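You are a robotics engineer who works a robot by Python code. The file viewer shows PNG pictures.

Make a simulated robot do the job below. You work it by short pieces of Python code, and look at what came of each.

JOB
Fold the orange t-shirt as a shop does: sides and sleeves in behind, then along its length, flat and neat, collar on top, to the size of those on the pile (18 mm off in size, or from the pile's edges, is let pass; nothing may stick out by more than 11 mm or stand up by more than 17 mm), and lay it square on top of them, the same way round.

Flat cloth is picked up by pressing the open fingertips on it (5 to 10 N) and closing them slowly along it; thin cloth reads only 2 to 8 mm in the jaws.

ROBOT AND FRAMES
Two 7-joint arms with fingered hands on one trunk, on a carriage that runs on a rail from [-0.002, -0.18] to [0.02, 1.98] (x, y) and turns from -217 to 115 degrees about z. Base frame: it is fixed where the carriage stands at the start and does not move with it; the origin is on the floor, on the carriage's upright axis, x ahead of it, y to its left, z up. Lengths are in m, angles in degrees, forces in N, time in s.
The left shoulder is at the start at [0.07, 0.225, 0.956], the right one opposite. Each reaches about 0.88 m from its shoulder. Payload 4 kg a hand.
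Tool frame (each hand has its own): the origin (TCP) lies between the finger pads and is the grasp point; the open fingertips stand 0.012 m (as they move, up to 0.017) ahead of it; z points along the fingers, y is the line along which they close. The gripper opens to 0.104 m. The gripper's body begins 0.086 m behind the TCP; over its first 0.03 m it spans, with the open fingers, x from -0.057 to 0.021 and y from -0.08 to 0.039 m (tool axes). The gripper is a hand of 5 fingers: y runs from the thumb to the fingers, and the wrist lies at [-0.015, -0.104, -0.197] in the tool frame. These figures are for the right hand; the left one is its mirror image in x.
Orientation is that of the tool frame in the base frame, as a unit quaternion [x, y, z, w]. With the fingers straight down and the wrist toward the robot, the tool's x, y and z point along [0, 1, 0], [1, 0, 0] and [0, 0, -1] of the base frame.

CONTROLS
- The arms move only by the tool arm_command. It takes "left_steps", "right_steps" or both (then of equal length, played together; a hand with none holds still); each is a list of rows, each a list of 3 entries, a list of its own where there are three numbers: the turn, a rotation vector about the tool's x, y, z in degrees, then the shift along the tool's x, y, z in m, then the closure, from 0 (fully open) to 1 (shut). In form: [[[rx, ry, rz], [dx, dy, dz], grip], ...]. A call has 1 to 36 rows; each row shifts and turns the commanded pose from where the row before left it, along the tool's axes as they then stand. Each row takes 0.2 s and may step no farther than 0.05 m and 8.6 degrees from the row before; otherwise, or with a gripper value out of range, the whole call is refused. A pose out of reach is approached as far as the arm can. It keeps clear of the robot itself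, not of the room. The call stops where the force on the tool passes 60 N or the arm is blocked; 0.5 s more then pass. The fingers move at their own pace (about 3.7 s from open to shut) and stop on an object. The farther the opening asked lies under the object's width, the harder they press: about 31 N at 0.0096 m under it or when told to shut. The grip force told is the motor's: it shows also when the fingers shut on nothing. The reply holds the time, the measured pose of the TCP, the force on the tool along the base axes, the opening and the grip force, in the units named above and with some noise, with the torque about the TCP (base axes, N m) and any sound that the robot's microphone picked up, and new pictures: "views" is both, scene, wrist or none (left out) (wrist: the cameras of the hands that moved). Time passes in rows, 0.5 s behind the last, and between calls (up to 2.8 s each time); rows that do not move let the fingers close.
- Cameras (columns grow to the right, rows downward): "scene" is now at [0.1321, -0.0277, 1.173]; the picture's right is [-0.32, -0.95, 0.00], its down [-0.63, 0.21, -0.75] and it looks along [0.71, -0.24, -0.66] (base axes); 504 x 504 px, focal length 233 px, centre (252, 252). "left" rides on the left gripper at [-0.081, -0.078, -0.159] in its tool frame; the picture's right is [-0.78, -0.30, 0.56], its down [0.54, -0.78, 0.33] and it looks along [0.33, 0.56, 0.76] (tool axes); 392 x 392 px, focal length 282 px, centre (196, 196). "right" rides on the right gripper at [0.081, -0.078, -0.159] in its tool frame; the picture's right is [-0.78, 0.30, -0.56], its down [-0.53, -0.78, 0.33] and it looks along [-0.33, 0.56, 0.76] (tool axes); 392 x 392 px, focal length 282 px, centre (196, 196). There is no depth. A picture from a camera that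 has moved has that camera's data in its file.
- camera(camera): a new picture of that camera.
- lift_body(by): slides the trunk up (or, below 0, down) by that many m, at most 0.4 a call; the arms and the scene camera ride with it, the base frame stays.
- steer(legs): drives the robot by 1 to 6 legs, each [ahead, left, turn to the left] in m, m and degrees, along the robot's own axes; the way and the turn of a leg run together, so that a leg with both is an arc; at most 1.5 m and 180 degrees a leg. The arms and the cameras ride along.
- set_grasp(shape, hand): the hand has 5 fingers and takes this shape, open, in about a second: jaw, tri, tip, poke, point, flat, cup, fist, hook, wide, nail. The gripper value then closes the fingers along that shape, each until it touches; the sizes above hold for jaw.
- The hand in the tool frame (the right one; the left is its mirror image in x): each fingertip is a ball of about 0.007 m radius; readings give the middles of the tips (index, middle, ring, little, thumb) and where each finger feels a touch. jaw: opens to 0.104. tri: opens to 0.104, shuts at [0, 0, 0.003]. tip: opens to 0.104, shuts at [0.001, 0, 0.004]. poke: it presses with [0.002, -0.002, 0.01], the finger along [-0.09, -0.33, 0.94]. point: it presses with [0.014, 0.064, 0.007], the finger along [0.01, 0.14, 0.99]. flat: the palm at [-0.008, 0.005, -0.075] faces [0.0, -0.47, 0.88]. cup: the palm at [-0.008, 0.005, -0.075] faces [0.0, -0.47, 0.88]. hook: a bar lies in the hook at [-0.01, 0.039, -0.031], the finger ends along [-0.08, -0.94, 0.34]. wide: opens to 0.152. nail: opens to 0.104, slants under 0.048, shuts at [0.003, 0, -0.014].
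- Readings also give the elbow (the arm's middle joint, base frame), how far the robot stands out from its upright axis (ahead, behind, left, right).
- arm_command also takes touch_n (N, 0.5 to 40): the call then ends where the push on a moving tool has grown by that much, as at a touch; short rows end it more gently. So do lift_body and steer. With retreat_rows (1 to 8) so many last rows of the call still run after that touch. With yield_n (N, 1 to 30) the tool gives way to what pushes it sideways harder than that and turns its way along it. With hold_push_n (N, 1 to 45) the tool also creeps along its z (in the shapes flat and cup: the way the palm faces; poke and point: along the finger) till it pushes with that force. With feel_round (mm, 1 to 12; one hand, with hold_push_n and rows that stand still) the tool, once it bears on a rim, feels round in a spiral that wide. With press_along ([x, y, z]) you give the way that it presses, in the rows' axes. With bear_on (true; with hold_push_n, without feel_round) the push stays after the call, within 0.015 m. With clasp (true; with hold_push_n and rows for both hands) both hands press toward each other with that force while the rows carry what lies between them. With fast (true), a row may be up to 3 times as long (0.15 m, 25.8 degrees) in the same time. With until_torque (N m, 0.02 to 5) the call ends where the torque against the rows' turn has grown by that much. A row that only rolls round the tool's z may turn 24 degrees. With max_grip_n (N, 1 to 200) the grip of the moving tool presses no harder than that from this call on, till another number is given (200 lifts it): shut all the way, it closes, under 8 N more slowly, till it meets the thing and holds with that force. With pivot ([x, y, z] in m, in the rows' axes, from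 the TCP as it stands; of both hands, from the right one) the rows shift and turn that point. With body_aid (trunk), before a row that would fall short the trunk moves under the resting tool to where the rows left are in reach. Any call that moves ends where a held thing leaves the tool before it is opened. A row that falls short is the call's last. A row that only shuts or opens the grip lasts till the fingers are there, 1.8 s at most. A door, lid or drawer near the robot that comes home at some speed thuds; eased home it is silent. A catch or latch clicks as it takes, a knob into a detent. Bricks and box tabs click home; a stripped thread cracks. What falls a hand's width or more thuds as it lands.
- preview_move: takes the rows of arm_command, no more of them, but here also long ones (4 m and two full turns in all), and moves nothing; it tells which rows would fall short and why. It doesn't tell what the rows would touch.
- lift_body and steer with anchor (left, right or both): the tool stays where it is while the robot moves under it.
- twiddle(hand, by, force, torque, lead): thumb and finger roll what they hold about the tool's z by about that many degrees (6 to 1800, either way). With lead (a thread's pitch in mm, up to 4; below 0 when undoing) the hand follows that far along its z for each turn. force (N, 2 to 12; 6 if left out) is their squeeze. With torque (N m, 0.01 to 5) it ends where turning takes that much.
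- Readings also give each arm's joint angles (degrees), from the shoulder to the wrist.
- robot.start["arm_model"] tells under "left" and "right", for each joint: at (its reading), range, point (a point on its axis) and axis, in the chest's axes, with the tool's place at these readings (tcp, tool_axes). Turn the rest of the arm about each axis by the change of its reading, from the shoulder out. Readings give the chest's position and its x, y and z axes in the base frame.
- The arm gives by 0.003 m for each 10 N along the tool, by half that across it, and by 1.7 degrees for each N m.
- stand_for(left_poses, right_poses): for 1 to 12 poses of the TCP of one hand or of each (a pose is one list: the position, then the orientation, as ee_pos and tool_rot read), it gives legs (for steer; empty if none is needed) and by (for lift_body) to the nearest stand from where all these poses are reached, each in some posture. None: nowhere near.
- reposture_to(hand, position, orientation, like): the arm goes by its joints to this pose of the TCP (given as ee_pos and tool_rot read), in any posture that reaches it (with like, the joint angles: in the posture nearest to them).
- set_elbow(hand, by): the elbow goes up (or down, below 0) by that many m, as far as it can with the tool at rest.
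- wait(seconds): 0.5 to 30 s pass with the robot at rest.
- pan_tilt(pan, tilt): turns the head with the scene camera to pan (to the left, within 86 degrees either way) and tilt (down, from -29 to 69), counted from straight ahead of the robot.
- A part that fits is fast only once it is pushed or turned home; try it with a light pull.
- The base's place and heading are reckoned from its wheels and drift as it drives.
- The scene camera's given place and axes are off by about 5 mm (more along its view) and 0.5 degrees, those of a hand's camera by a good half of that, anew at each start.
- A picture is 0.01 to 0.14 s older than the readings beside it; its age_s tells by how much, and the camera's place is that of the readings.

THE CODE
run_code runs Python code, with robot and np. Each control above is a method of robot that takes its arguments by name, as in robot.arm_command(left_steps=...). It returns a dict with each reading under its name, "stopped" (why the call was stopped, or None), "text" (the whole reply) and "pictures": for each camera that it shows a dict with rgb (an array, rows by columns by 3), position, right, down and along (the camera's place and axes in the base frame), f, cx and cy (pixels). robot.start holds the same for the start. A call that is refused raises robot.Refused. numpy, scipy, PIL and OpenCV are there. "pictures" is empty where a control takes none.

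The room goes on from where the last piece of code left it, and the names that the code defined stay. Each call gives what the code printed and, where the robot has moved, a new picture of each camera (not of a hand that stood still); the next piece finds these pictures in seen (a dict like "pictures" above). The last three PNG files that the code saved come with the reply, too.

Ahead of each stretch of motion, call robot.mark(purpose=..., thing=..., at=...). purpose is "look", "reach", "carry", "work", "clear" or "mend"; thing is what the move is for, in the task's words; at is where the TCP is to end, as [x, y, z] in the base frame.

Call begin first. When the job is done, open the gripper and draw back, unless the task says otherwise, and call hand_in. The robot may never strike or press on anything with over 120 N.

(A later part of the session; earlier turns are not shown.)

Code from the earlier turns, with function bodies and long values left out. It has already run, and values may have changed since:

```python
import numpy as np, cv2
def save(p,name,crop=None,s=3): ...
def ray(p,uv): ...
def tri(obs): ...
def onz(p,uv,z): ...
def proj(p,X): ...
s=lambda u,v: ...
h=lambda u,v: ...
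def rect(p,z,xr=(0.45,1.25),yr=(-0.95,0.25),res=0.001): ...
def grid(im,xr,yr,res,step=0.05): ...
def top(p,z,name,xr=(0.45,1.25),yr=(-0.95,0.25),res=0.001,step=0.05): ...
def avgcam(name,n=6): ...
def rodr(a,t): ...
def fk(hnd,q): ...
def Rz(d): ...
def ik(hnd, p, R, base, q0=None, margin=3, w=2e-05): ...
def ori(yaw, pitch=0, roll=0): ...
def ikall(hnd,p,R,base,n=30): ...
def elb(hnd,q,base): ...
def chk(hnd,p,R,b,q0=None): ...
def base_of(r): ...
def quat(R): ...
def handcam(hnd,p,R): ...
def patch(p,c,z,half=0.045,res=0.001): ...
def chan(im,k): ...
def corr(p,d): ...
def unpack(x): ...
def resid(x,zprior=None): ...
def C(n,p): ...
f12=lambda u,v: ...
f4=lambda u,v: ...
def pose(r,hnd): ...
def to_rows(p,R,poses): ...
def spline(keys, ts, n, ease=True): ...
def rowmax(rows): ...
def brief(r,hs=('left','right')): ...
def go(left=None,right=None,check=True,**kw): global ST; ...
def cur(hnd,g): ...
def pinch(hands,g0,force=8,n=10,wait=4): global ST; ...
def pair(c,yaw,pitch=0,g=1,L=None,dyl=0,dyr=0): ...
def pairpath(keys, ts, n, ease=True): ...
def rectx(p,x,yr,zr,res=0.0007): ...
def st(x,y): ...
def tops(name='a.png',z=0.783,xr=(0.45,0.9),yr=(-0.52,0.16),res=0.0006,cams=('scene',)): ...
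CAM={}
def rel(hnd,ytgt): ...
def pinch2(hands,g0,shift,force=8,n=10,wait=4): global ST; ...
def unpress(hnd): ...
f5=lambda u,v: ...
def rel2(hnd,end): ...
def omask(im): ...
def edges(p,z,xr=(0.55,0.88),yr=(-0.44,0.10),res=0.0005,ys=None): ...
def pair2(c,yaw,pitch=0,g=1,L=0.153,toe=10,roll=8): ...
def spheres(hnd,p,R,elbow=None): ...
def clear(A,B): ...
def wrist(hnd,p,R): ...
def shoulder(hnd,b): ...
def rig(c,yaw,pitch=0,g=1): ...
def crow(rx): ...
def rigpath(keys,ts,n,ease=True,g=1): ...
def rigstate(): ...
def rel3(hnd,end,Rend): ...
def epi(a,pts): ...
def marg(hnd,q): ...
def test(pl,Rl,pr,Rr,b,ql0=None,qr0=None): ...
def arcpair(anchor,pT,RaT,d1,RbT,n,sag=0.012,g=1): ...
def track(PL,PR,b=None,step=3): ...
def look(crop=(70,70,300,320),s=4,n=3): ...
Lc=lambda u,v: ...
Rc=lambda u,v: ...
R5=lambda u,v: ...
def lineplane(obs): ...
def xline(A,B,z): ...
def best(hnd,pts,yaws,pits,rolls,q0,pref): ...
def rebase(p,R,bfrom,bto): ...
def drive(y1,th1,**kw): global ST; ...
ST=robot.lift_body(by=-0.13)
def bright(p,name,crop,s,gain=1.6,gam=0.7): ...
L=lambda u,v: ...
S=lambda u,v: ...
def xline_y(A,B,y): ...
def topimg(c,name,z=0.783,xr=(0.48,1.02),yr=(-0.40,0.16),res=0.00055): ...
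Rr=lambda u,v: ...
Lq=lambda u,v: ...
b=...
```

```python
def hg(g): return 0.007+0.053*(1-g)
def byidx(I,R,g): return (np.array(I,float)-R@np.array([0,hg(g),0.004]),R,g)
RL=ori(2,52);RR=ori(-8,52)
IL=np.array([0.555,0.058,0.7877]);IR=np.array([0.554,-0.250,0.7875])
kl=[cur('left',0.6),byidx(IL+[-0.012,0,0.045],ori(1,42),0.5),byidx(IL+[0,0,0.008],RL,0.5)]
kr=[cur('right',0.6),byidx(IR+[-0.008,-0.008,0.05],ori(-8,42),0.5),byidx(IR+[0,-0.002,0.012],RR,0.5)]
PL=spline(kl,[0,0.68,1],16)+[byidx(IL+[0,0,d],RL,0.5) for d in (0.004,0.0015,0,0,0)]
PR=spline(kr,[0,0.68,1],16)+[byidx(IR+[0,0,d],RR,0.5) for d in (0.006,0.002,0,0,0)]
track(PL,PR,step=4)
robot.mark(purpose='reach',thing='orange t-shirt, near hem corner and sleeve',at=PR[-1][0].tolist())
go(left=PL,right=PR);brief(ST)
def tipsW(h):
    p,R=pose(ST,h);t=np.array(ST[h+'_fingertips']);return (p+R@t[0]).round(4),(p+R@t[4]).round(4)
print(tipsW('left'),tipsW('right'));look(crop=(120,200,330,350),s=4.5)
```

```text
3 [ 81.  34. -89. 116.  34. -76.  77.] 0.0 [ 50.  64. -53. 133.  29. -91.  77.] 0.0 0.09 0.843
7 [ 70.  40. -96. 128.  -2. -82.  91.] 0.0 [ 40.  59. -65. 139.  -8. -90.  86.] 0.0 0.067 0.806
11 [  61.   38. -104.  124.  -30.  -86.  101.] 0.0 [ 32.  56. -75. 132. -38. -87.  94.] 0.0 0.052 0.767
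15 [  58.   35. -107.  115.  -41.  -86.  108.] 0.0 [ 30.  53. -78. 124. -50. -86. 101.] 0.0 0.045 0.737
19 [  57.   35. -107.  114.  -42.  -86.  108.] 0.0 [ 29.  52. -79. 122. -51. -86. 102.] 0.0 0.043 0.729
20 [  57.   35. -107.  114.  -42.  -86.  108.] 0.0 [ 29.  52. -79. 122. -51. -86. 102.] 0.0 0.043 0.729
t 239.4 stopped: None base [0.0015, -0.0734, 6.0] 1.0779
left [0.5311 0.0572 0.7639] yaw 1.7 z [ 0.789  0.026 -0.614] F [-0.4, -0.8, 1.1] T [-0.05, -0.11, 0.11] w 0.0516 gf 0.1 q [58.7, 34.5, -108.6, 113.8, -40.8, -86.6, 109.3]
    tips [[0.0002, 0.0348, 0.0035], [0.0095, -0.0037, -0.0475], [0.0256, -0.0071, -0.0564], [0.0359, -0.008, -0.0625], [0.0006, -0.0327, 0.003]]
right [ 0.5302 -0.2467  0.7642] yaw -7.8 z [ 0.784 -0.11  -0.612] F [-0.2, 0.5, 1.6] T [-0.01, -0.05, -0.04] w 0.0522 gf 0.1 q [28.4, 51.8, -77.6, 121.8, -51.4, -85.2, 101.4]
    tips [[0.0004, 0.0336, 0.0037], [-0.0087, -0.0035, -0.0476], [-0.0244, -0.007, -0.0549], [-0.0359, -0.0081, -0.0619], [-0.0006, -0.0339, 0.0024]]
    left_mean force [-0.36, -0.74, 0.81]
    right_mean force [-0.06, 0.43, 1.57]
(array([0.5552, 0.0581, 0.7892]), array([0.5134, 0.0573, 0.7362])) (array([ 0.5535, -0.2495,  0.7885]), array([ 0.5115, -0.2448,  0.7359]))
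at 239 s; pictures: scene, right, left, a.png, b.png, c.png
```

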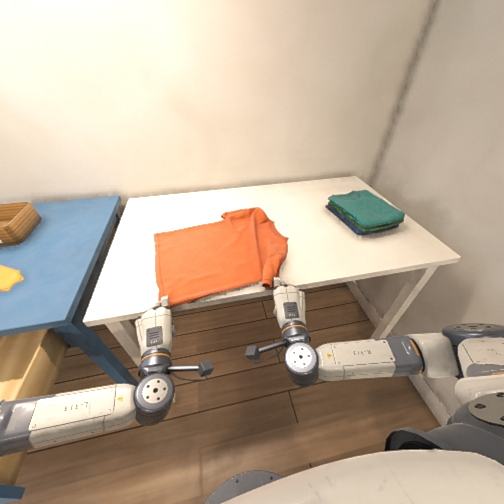

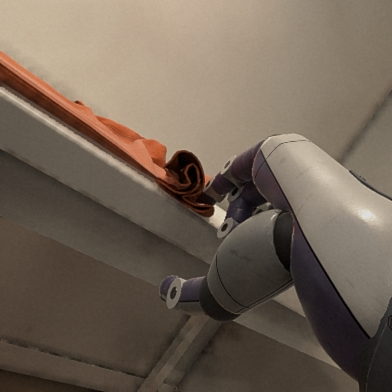

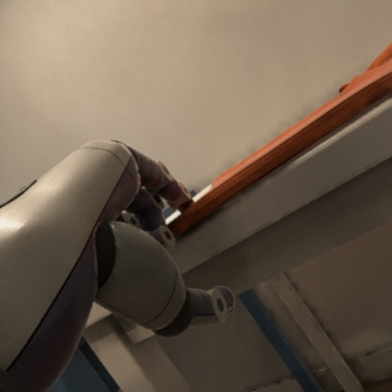

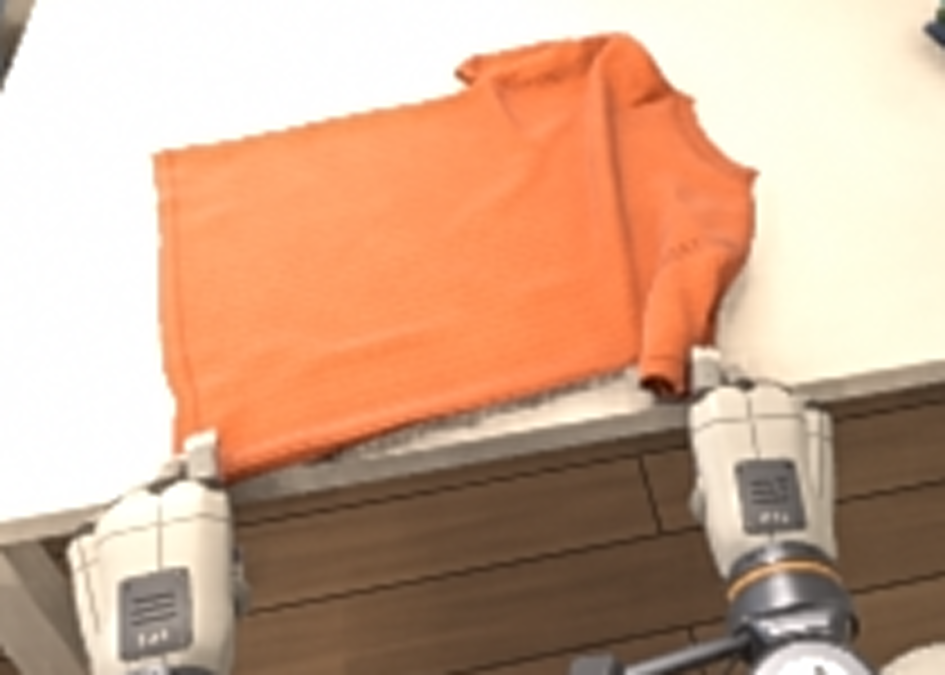

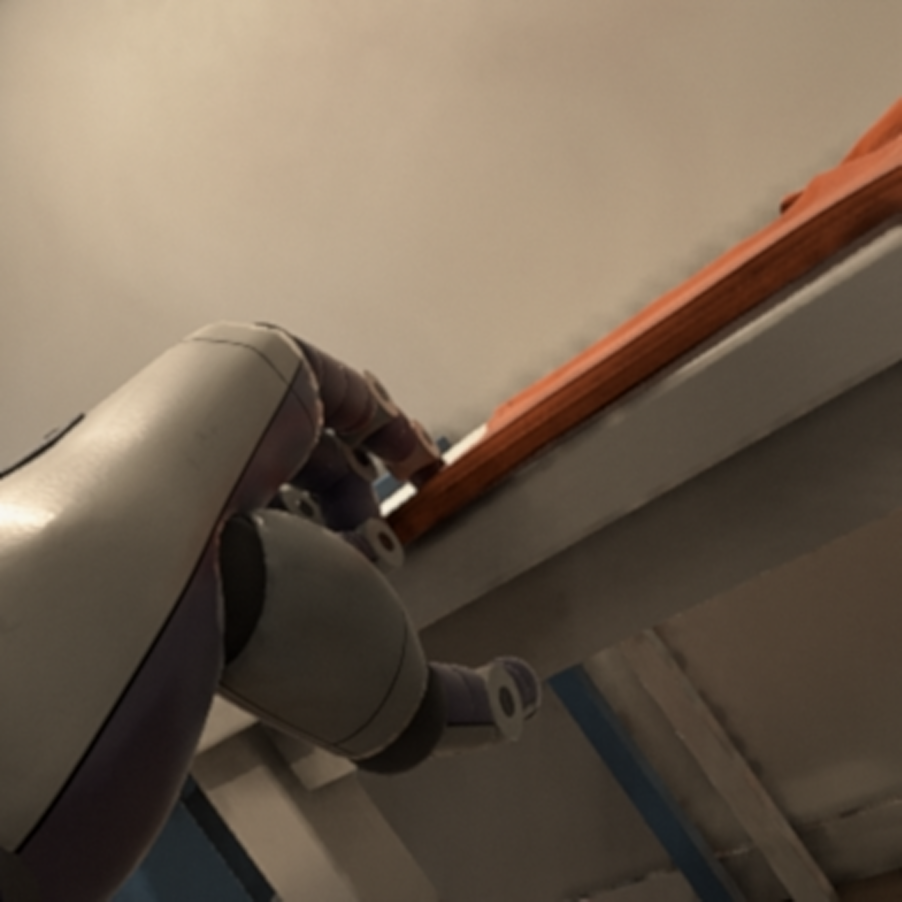

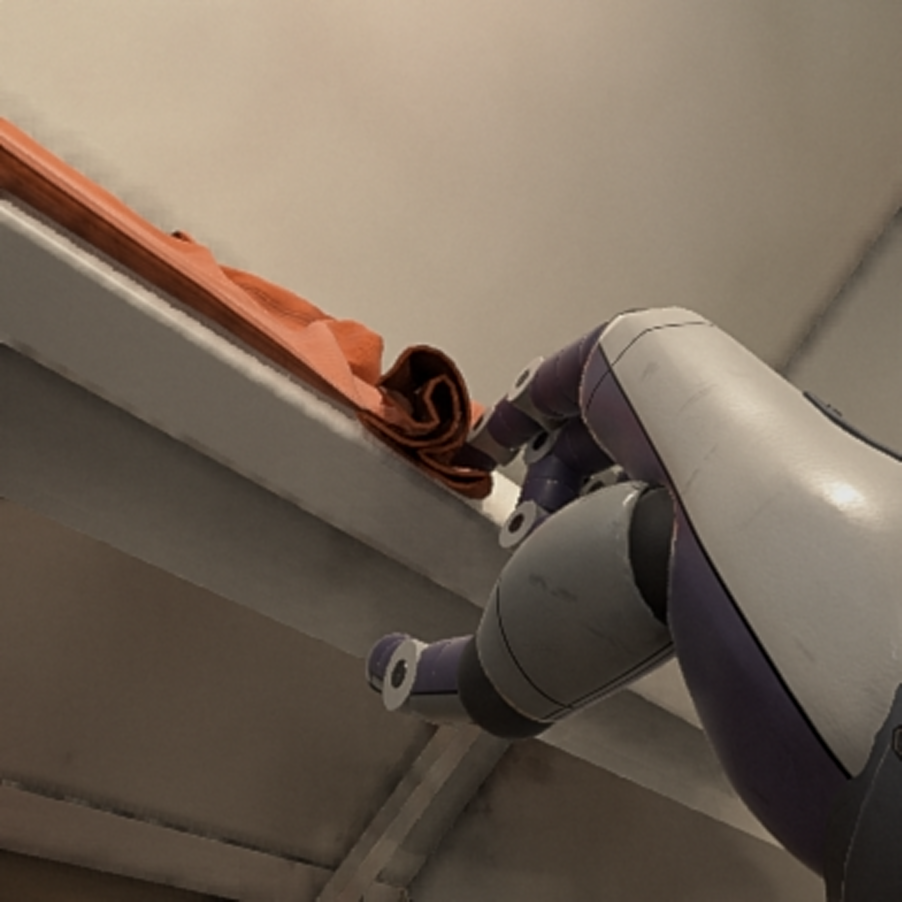

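```python
def edgegrab(I0,I1,R,out):
    P=[byidx(I0+(I1-I0)*w,R,0.5) for w in (0.15,0.4,0.65,0.88,1.0)]
    for g in np.linspace(0.5,1,12)[1:]:
        w=np.clip((g-0.8)/0.2,0,1);P.append(byidx(I1+w*np.array(out),R,g))
    return P+[P[-1]]*2
PL=edgegrab(np.array([0.555,0.058,0.7868]),np.array([0.5355,0.059,0.7868]),RL,[-0.005,0,0.004])
robot.mark(purpose='reach',thing='orange t-shirt, near hem corner',at=PL[-1][0].tolist())
go(left=PL,max_grip_n=11);brief(ST);print(tipsW('left'),tipsW('right'));look(crop=(120,200,330,350),s=4.5)
```

```text
t 243.5 stopped: None base [0.0015, -0.0734, 6.0] 1.078
left [0.5229 0.0584 0.7878] yaw 1.9 z [ 0.788  0.026 -0.616] F [0.0, -0.9, -0.2] T [-0.05, -0.07, 0.14] w 0.0105 gf 10.2 q [60.1, 36.1, -107.8, 118.6, -39.3, -88.0, 106.5]
    tips [[-0.0022, 0.0073, 0.0027], [0.008, -0.0028, -0.0575], [0.0252, -0.0061, -0.0649], [0.0372, -0.0067, -0.0699], [-0.0009, -0.0075, 0.0016]]
right [ 0.5304 -0.2467  0.7644] yaw -7.8 z [ 0.784 -0.11  -0.612] F [0.5, 0.7, 2.5] T [-0.01, -0.08, -0.03] w 0.0522 gf 0.1 q [28.5, 51.8, -77.6, 121.8, -51.4, -85.2, 101.4]
    tips [[0.0001, 0.0329, 0.0046], [-0.0087, -0.0035, -0.0476], [-0.0244, -0.007, -0.0549], [-0.0359, -0.0081, -0.0619], [-0.0006, -0.0339, 0.0024]]
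    left_mean force [0.08, -0.86, -0.25]
    right_mean force [0.49, 0.62, 2.45]
(array([0.5296, 0.0564, 0.7919]), array([0.5196, 0.0574, 0.7809])) (array([ 0.554 , -0.2498,  0.7876]), array([ 0.5117, -0.2448,  0.7361]))
at 244 s; pictures: scene, left, a.png, b.png, c.png
```

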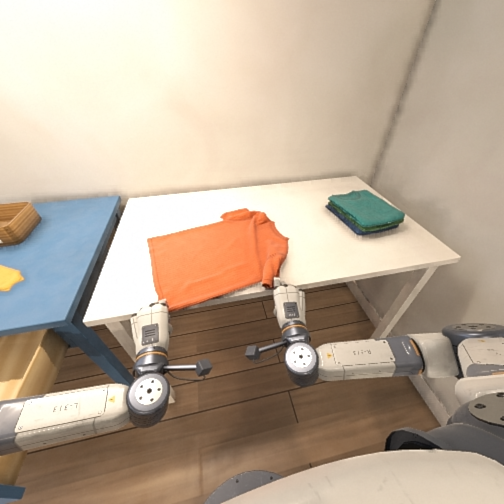

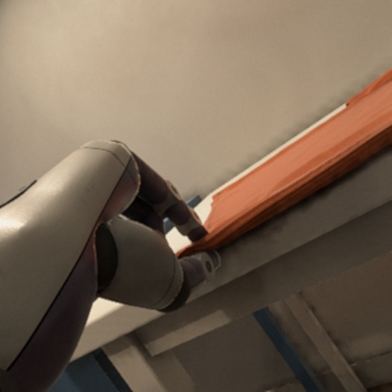

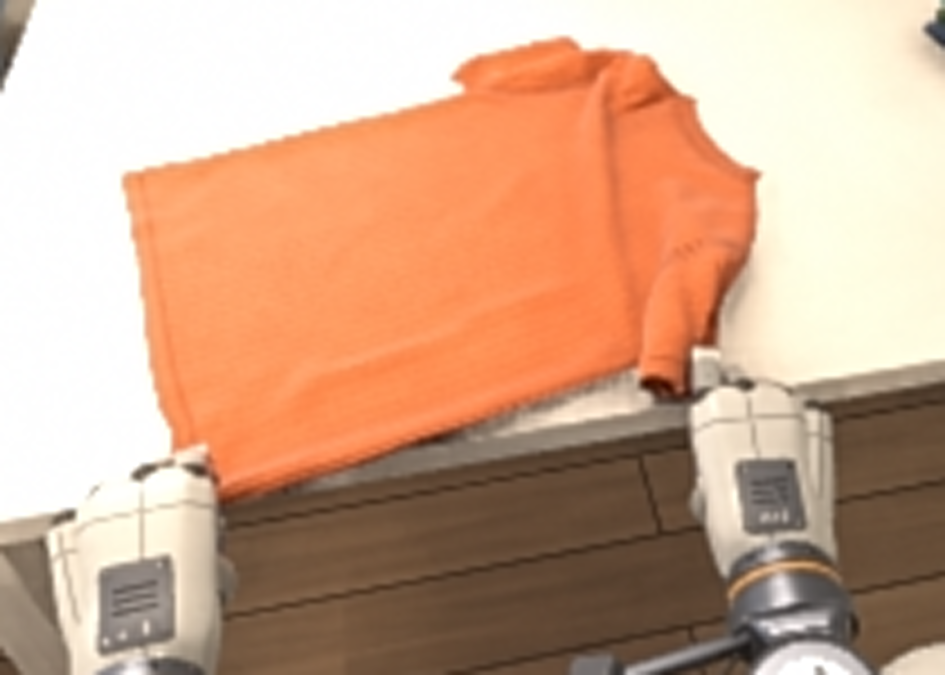

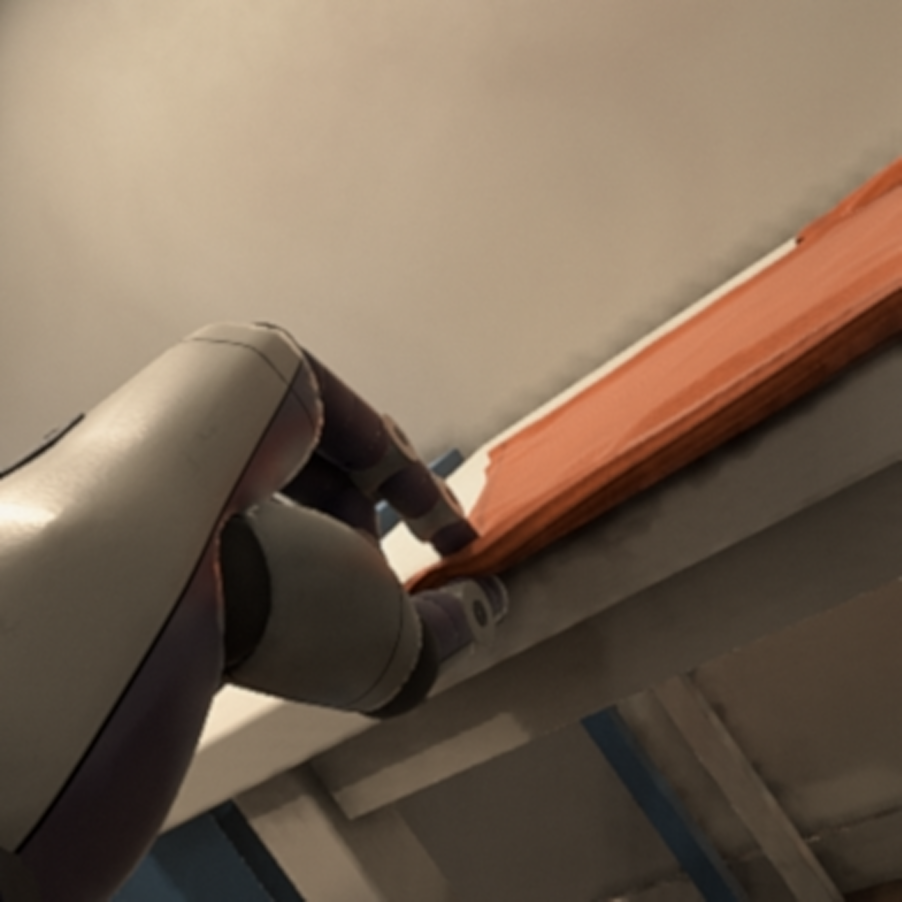

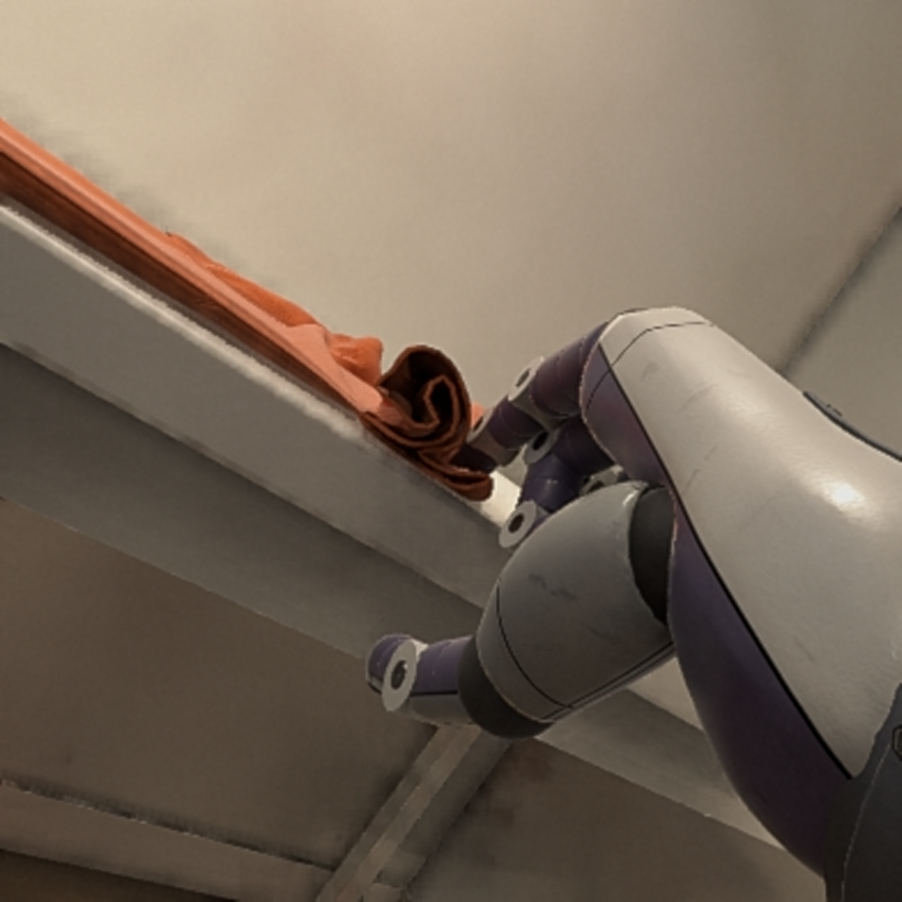

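```python
p,R=pose(ST,'left')
PL=spline([(p,R,1),(p+[0,0.012,0.012],R,1),(p+[0.012,0.06,0.018],ori(2,48),1)],[0,0.3,1],10)
robot.mark(purpose='mend',thing='orange t-shirt sleeve',at=PL[-1][0].tolist())
go(left=PL);brief(ST);print(tipsW('left'),tipsW('right'));look(crop=(120,200,330,350),s=4.5)
```

```text
t 245.9 stopped: None base [0.0015, -0.0734, 6.0] 1.0785
left [0.5351 0.1188 0.8061] yaw 2.2 z [ 0.744  0.029 -0.667] F [0.0, -0.9, -0.4] T [-0.05, -0.08, 0.1] w 0.0105 gf 10.9 q [65.1, 47.1, -106.4, 122.8, -33.0, -79.0, 107.4]
    tips [[-0.0022, 0.0073, 0.0027], [0.0077, -0.0022, -0.0596], [0.0257, -0.0043, -0.0649], [0.0369, -0.0048, -0.0705], [-0.0009, -0.0075, 0.0016]]
right [ 0.5303 -0.2468  0.7647] yaw -7.8 z [ 0.784 -0.11  -0.612] F [0.2, 0.4, 3.0] T [0.0, -0.08, -0.03] w 0.0519 gf 0.1 q [28.4, 51.8, -77.6, 121.8, -51.5, -85.2, 101.4]
    tips [[0.0001, 0.0329, 0.0046], [-0.0087, -0.0035, -0.0476], [-0.0244, -0.007, -0.0549], [-0.0359, -0.0081, -0.0619], [-0.0006, -0.0339, 0.0024]]
(array([0.5421, 0.1169, 0.8097]), array([0.5313, 0.1178, 0.7994])) (array([ 0.5539, -0.2499,  0.7879]), array([ 0.5116, -0.2449,  0.7364]))
at 246 s; pictures: scene, left, a.png, b.png, c.png
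```

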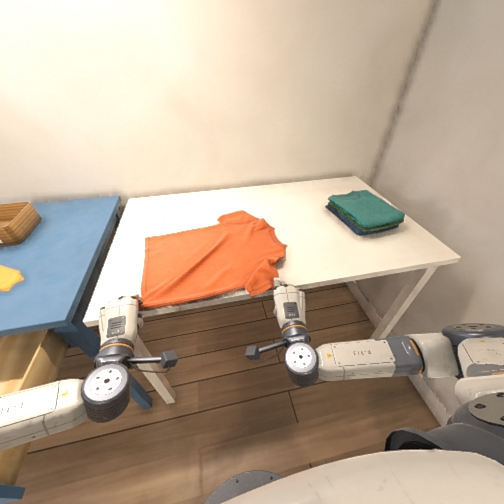

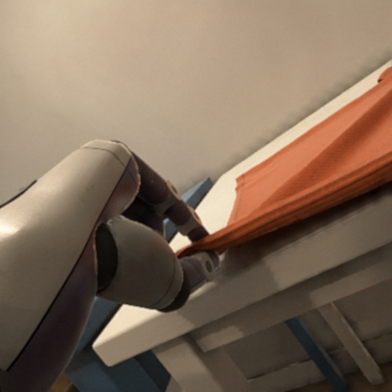

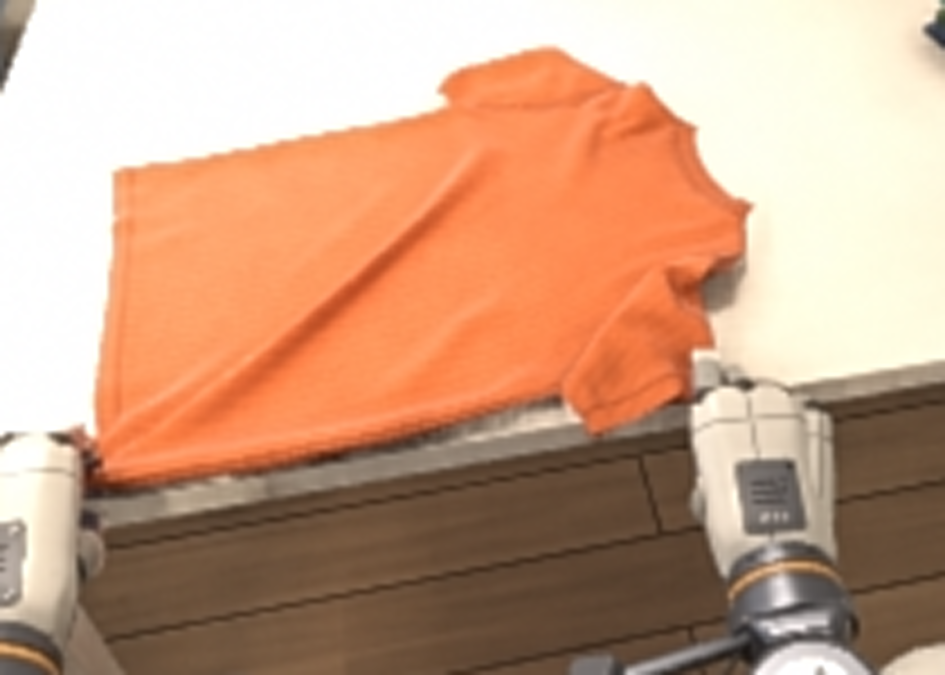

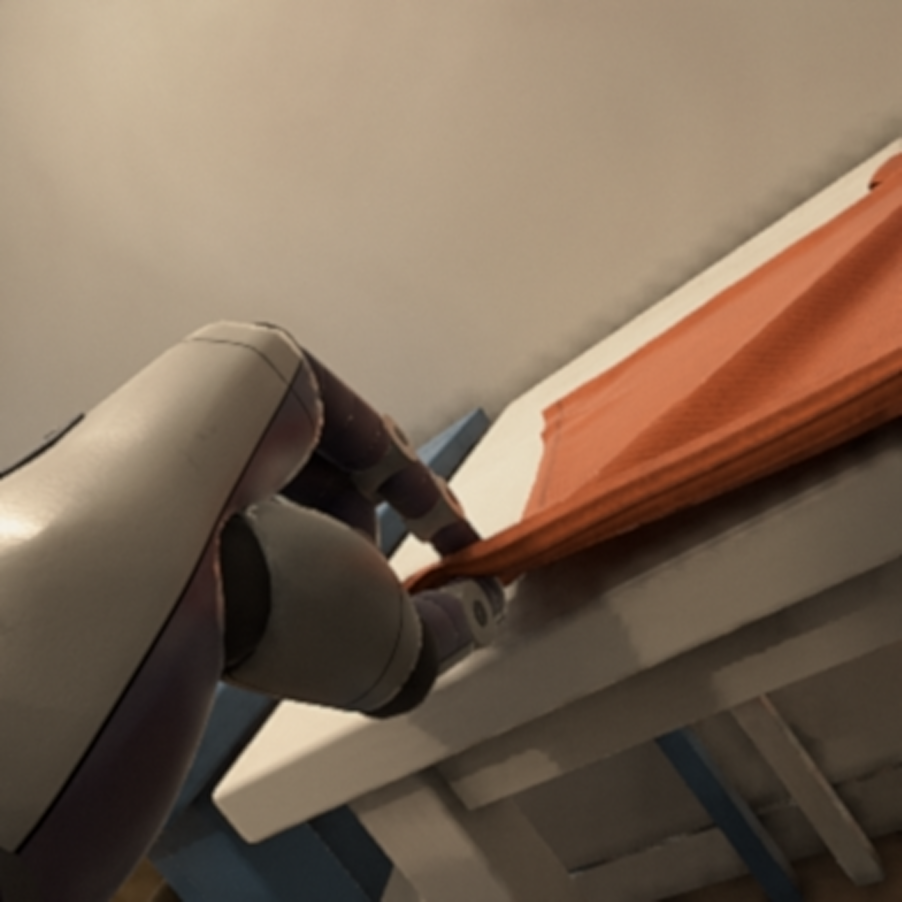

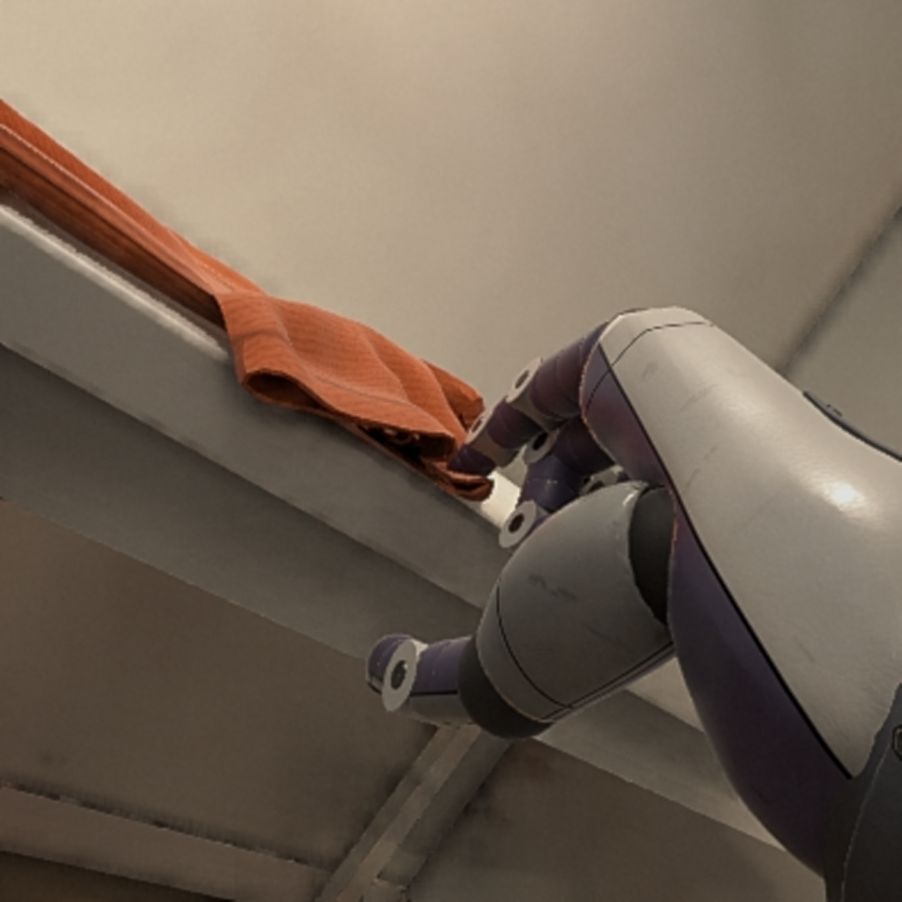

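```python
PR=edgegrab(np.array([0.554,-0.250,0.7868]),np.array([0.5315,-0.257,0.7868]),RR,[-0.005,0,0.004])
robot.mark(purpose='reach',thing='orange t-shirt, near sleeve',at=PR[-1][0].tolist())
go(right=PR,max_grip_n=11);brief(ST);print(tipsW('left'),tipsW('right'));look(crop=(120,200,330,350),s=4.5)
```

```text
t 250.4 stopped: None base [0.0015, -0.0734, 6.0] 1.0788
left [0.5352 0.1187 0.8055] yaw 2.2 z [ 0.744  0.029 -0.667] F [0.0, -0.8, -0.3] T [-0.05, -0.06, 0.1] w 0.0105 gf 10.9 q [65.0, 47.0, -106.5, 122.7, -33.1, -79.0, 107.5]
    tips [[-0.0022, 0.0073, 0.0027], [0.0077, -0.0022, -0.0596], [0.0257, -0.0043, -0.0649], [0.0369, -0.0048, -0.0705], [-0.0009, -0.0075, 0.0016]]
right [ 0.5191 -0.256   0.7867] yaw -8.0 z [ 0.778 -0.111 -0.619] F [0.3, 0.4, -0.2] T [0.0, -0.06, -0.05] w 0.0 gf 10.7 q [28.8, 55.1, -77.3, 127.2, -49.8, -86.5, 99.7]
    tips [[0.0015, 0.0054, 0.0052], [-0.0083, -0.0036, -0.0492], [-0.025, -0.0061, -0.0571], [-0.0364, -0.008, -0.0635], [-0.0004, -0.0084, 0.0034]]
    left_mean force [0.03, -0.78, -0.33]
    right_mean force [0.14, 0.39, -0.24]
(array([0.5422, 0.1168, 0.8091]), array([0.5314, 0.1177, 0.7988])) (array([ 0.5267, -0.2556,  0.7877]), array([ 0.5165, -0.2561,  0.778 ]))
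at 251 s; pictures: scene, right, a.png, b.png, c.png
```

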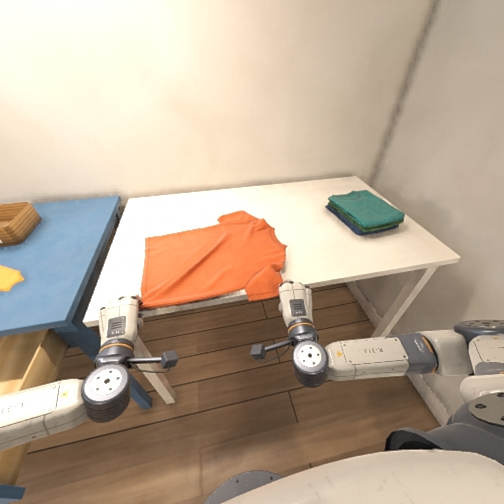

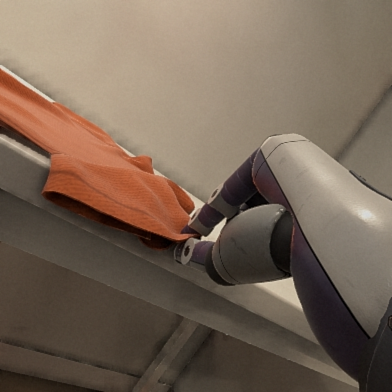

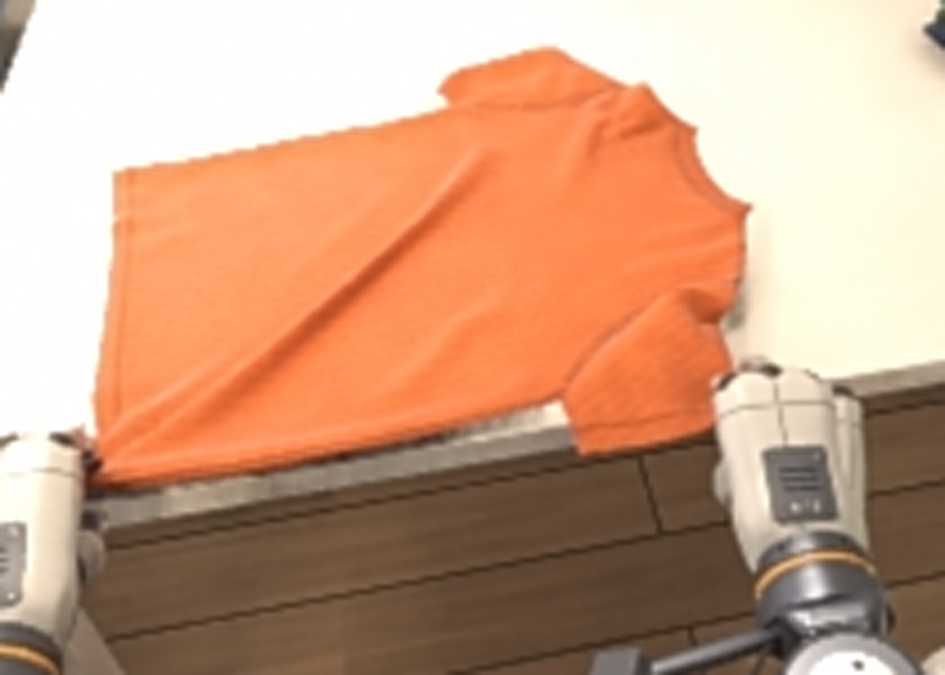

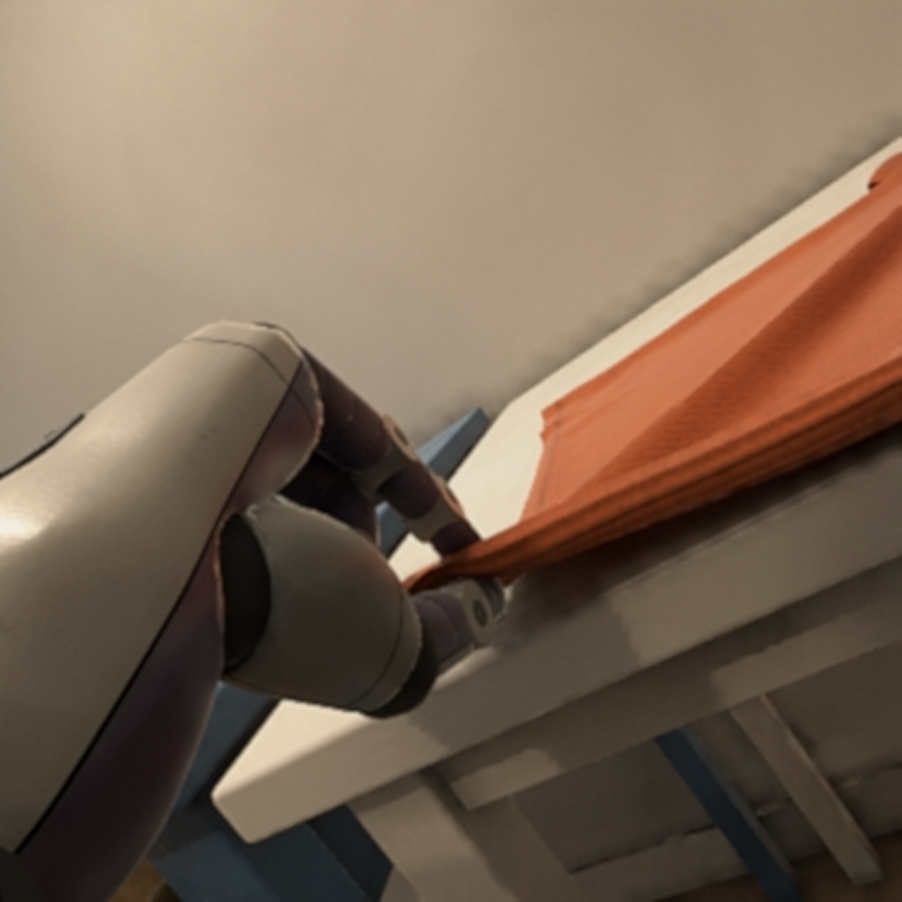

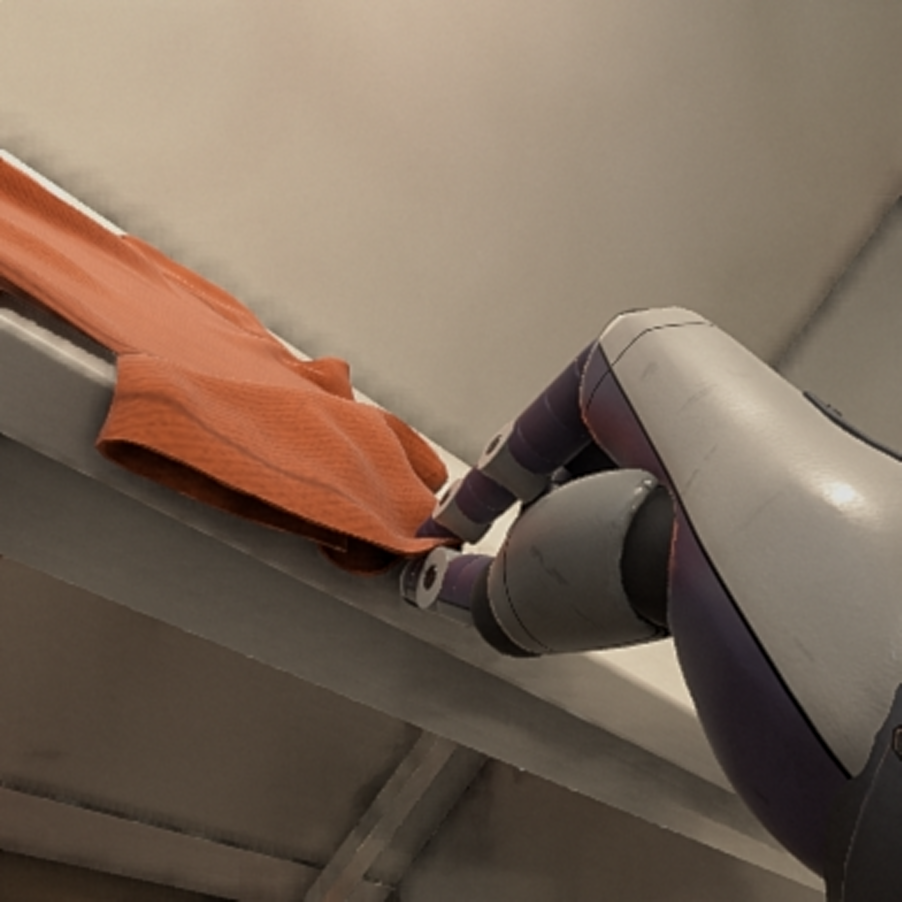

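```python
b=base_of(ST);qr=ST['right_joint angles']
for x in (0.385,0.40):
  for y in (-0.25,-0.30):
    for pit,rl in ((5,0),(-5,0),(-15,0),(0,-15),(0,15)):
        q,e=ik('right',(x,y,0.815),ori(0,pit,rl),b,[60,70,-60,135,40,-90,75]);print(x,y,pit,rl,q.round(),round(e,4))
CAM['scene']=C('scene',avgcam('scene',6));topimg('scene','a.png',xr=(0.46,1.0),yr=(-0.36,0.22))
```

```text
0.385 -0.25 5 0 [ 70.  64. -85. 141.  43. -87.  84.] 0.0561
0.385 -0.25 -5 0 [ 64.  65. -74. 141.  51. -89.  79.] 0.0324
0.385 -0.25 -15 0 [ 58.  64. -66. 141.  57. -93.  77.] 0.0078
0.385 -0.25 0 -15 [ 54.  82. -72. 141.  50. -57.  77.] 0.041
0.385 -0.25 0 15 [  73.   49.  -89.  141.   43. -111.   87.] 0.0329
0.385 -0.3 5 0 [ 61.  82. -76. 141.  46. -68.  71.] 0.0554
0.385 -0.3 -5 0 [ 59.  79. -70. 141.  54. -77.  70.] 0.0322
0.385 -0.3 -15 0 [ 56.  77. -64. 141.  60. -83.  69.] 0.0077
0.385 -0.3 0 -15 [ 56.  95. -77. 141.  52. -43.  70.] 0.0308
0.385 -0.3 0 15 [  72.   63.  -86.  141.   44. -101.   78.] 0.043
0.4 -0.25 5 0 [ 66.  64. -81. 141.  40. -86.  82.] 0.0453
0.4 -0.25 -5 0 [ 60.  65. -71. 141.  49. -89.  79.] 0.022
0.4 -0.25 -15 0 [ 56.  64. -63. 140.  56. -93.  76.] 0.0
0.4 -0.25 0 -15 [ 53.  80. -70. 141.  47. -59.  79.] 0.0307
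0.4 -0.25 0 15 [  68.   51.  -84.  141.   39. -110.   83.] 0.0233
0.4 -0.3 5 0 [ 59.  81. -74. 141.  43. -70.  73.] 0.0447
0.4 -0.3 -5 0 [ 57.  78. -68. 141.  52. -78.  71.] 0.0218
0.4 -0.3 -15 0 [ 54.  76. -63. 140.  59. -83.  69.] 0.0
0.4 -0.3 0 -15 [ 54.  93. -74. 141.  49. -46.  73.] 0.0214
0.4 -0.3 0 15 [  67.   63.  -82.  141.   41. -100.   75.] 0.0326
at 251 s; pictures: a.png
```

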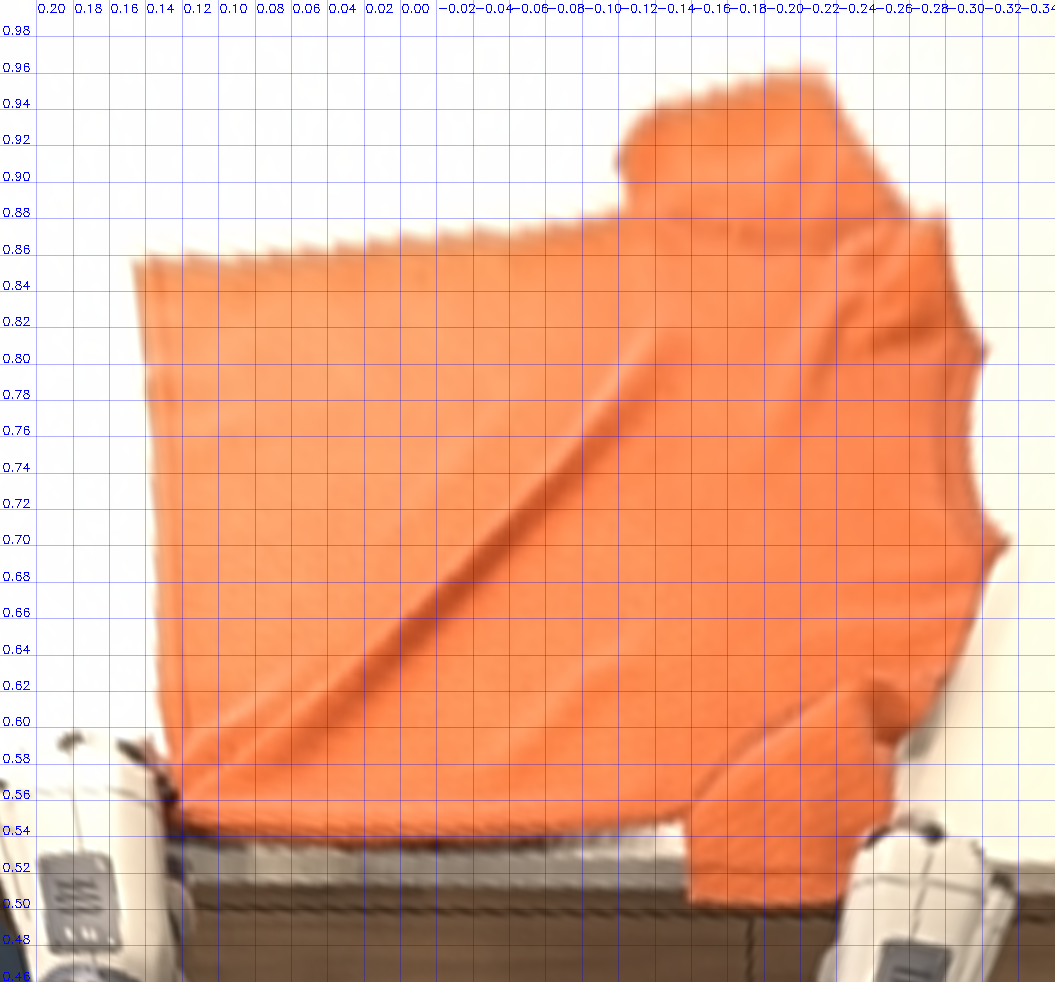

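```python
robot.mark(purpose='work',thing='orange t-shirt',at=[0.385,-0.255,0.795])
ST=robot.lift_body(by=0.12,anchor='both');brief(ST)
kl=[cur('left',1),(np.array([0.51,0.112,0.803]),ori(1,40),1),(np.array([0.476,0.100,0.795]),ori(0,32),1)]
kr=[cur('right',1),(np.array([0.46,-0.253,0.795]),ori(-4,28),1),(np.array([0.385,-0.255,0.795]),ori(0,8),1)]
PL=spline(kl,[0,0.45,1],14);PR=spline(kr,[0,0.45,1],14)
track(PL,PR,step=4)
go(left=PL,right=PR);brief(ST);look(crop=(120,200,330,380),s=4.5)
topimg('scene','a.png',xr=(0.40,0.96),yr=(-0.38,0.20))
```

```text
t 253.1 stopped: None base [0.0015, -0.0734, 6.0] 1.1981
left [0.535  0.1181 0.8047] yaw 2.1 z [ 0.738  0.031 -0.674] F [-0.1, -1.0, -0.5] T [-0.04, -0.09, 0.13] w 0.0105 gf 10.8 q [54.7, 39.7, -111.1, 104.5, -44.4, -77.5, 119.9]
    tips [[-0.0022, 0.0073, 0.0027], [0.0077, -0.0022, -0.0596], [0.0257, -0.0043, -0.0649], [0.0369, -0.0048, -0.0705], [-0.0009, -0.0075, 0.0016]]
right [ 0.5191 -0.2559  0.786 ] yaw -7.8 z [ 0.779 -0.108 -0.618] F [0.3, 0.4, 0.3] T [0.0, -0.04, -0.04] w 0.0 gf 11.1 q [23.7, 47.1, -82.5, 106.2, -59.3, -83.6, 114.4]
    tips [[0.0004, 0.0052, 0.0043], [-0.0086, -0.0024, -0.0592], [-0.025, -0.0038, -0.065], [-0.0367, -0.0059, -0.0699], [-0.0018, -0.0081, 0.004]]
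3 [  56.   41. -111.  108.  -40.  -77.  117.] 0.0 [ 25.  53. -82. 119. -46. -81. 107.] 0.0 0.118 0.763
7 [  57.   43. -112.  113.  -35.  -76.  114.] 0.0 [ 27.  59. -82. 130. -27. -79.  99.] 0.0 0.128 0.772
11 [  57.   43. -112.  116.  -30.  -76.  111.] 0.0 [ 28.  63. -82. 136. -14. -78.  95.] 0.0 0.135 0.769
13 [  57.   43. -112.  117.  -29.  -76.  111.] 0.0 [ 29.  64. -82. 138.  -9. -77.  93.] 0.0 0.137 0.768
t 256.5 stopped: None base [0.0014, -0.0734, 6.0] 1.1988
left [0.476  0.1008 0.796 ] yaw 0.4 z [ 0.531 -0.003 -0.847] F [0.3, -0.4, -0.2] T [-0.02, -0.01, 0.06] w 0.0105 gf 10.4 q [56.4, 43.4, -111.3, 117.2, -29.1, -75.6, 110.4]
    tips [[-0.0022, 0.0073, 0.0027], [0.0077, -0.0022, -0.0596], [0.0257, -0.0043, -0.0649], [0.0369, -0.0048, -0.0705], [-0.0009, -0.0075, 0.0016]]
right [ 0.385  -0.2548  0.7958] yaw -0.3 z [ 0.137  0.004 -0.991] F [0.6, 0.2, -0.4] T [-0.01, -0.01, 0.0] w 0.0 gf 10.7 q [26.3, 64.2, -79.0, 137.8, -9.1, -77.0, 92.6]
    tips [[0.0012, 0.0047, 0.0046], [-0.0086, -0.0024, -0.0592], [-0.025, -0.0038, -0.065], [-0.0367, -0.0059, -0.0699], [-0.001, -0.0073, 0.004]]
at 257 s; pictures: scene, right, left, b.png, c.png, a.png
```

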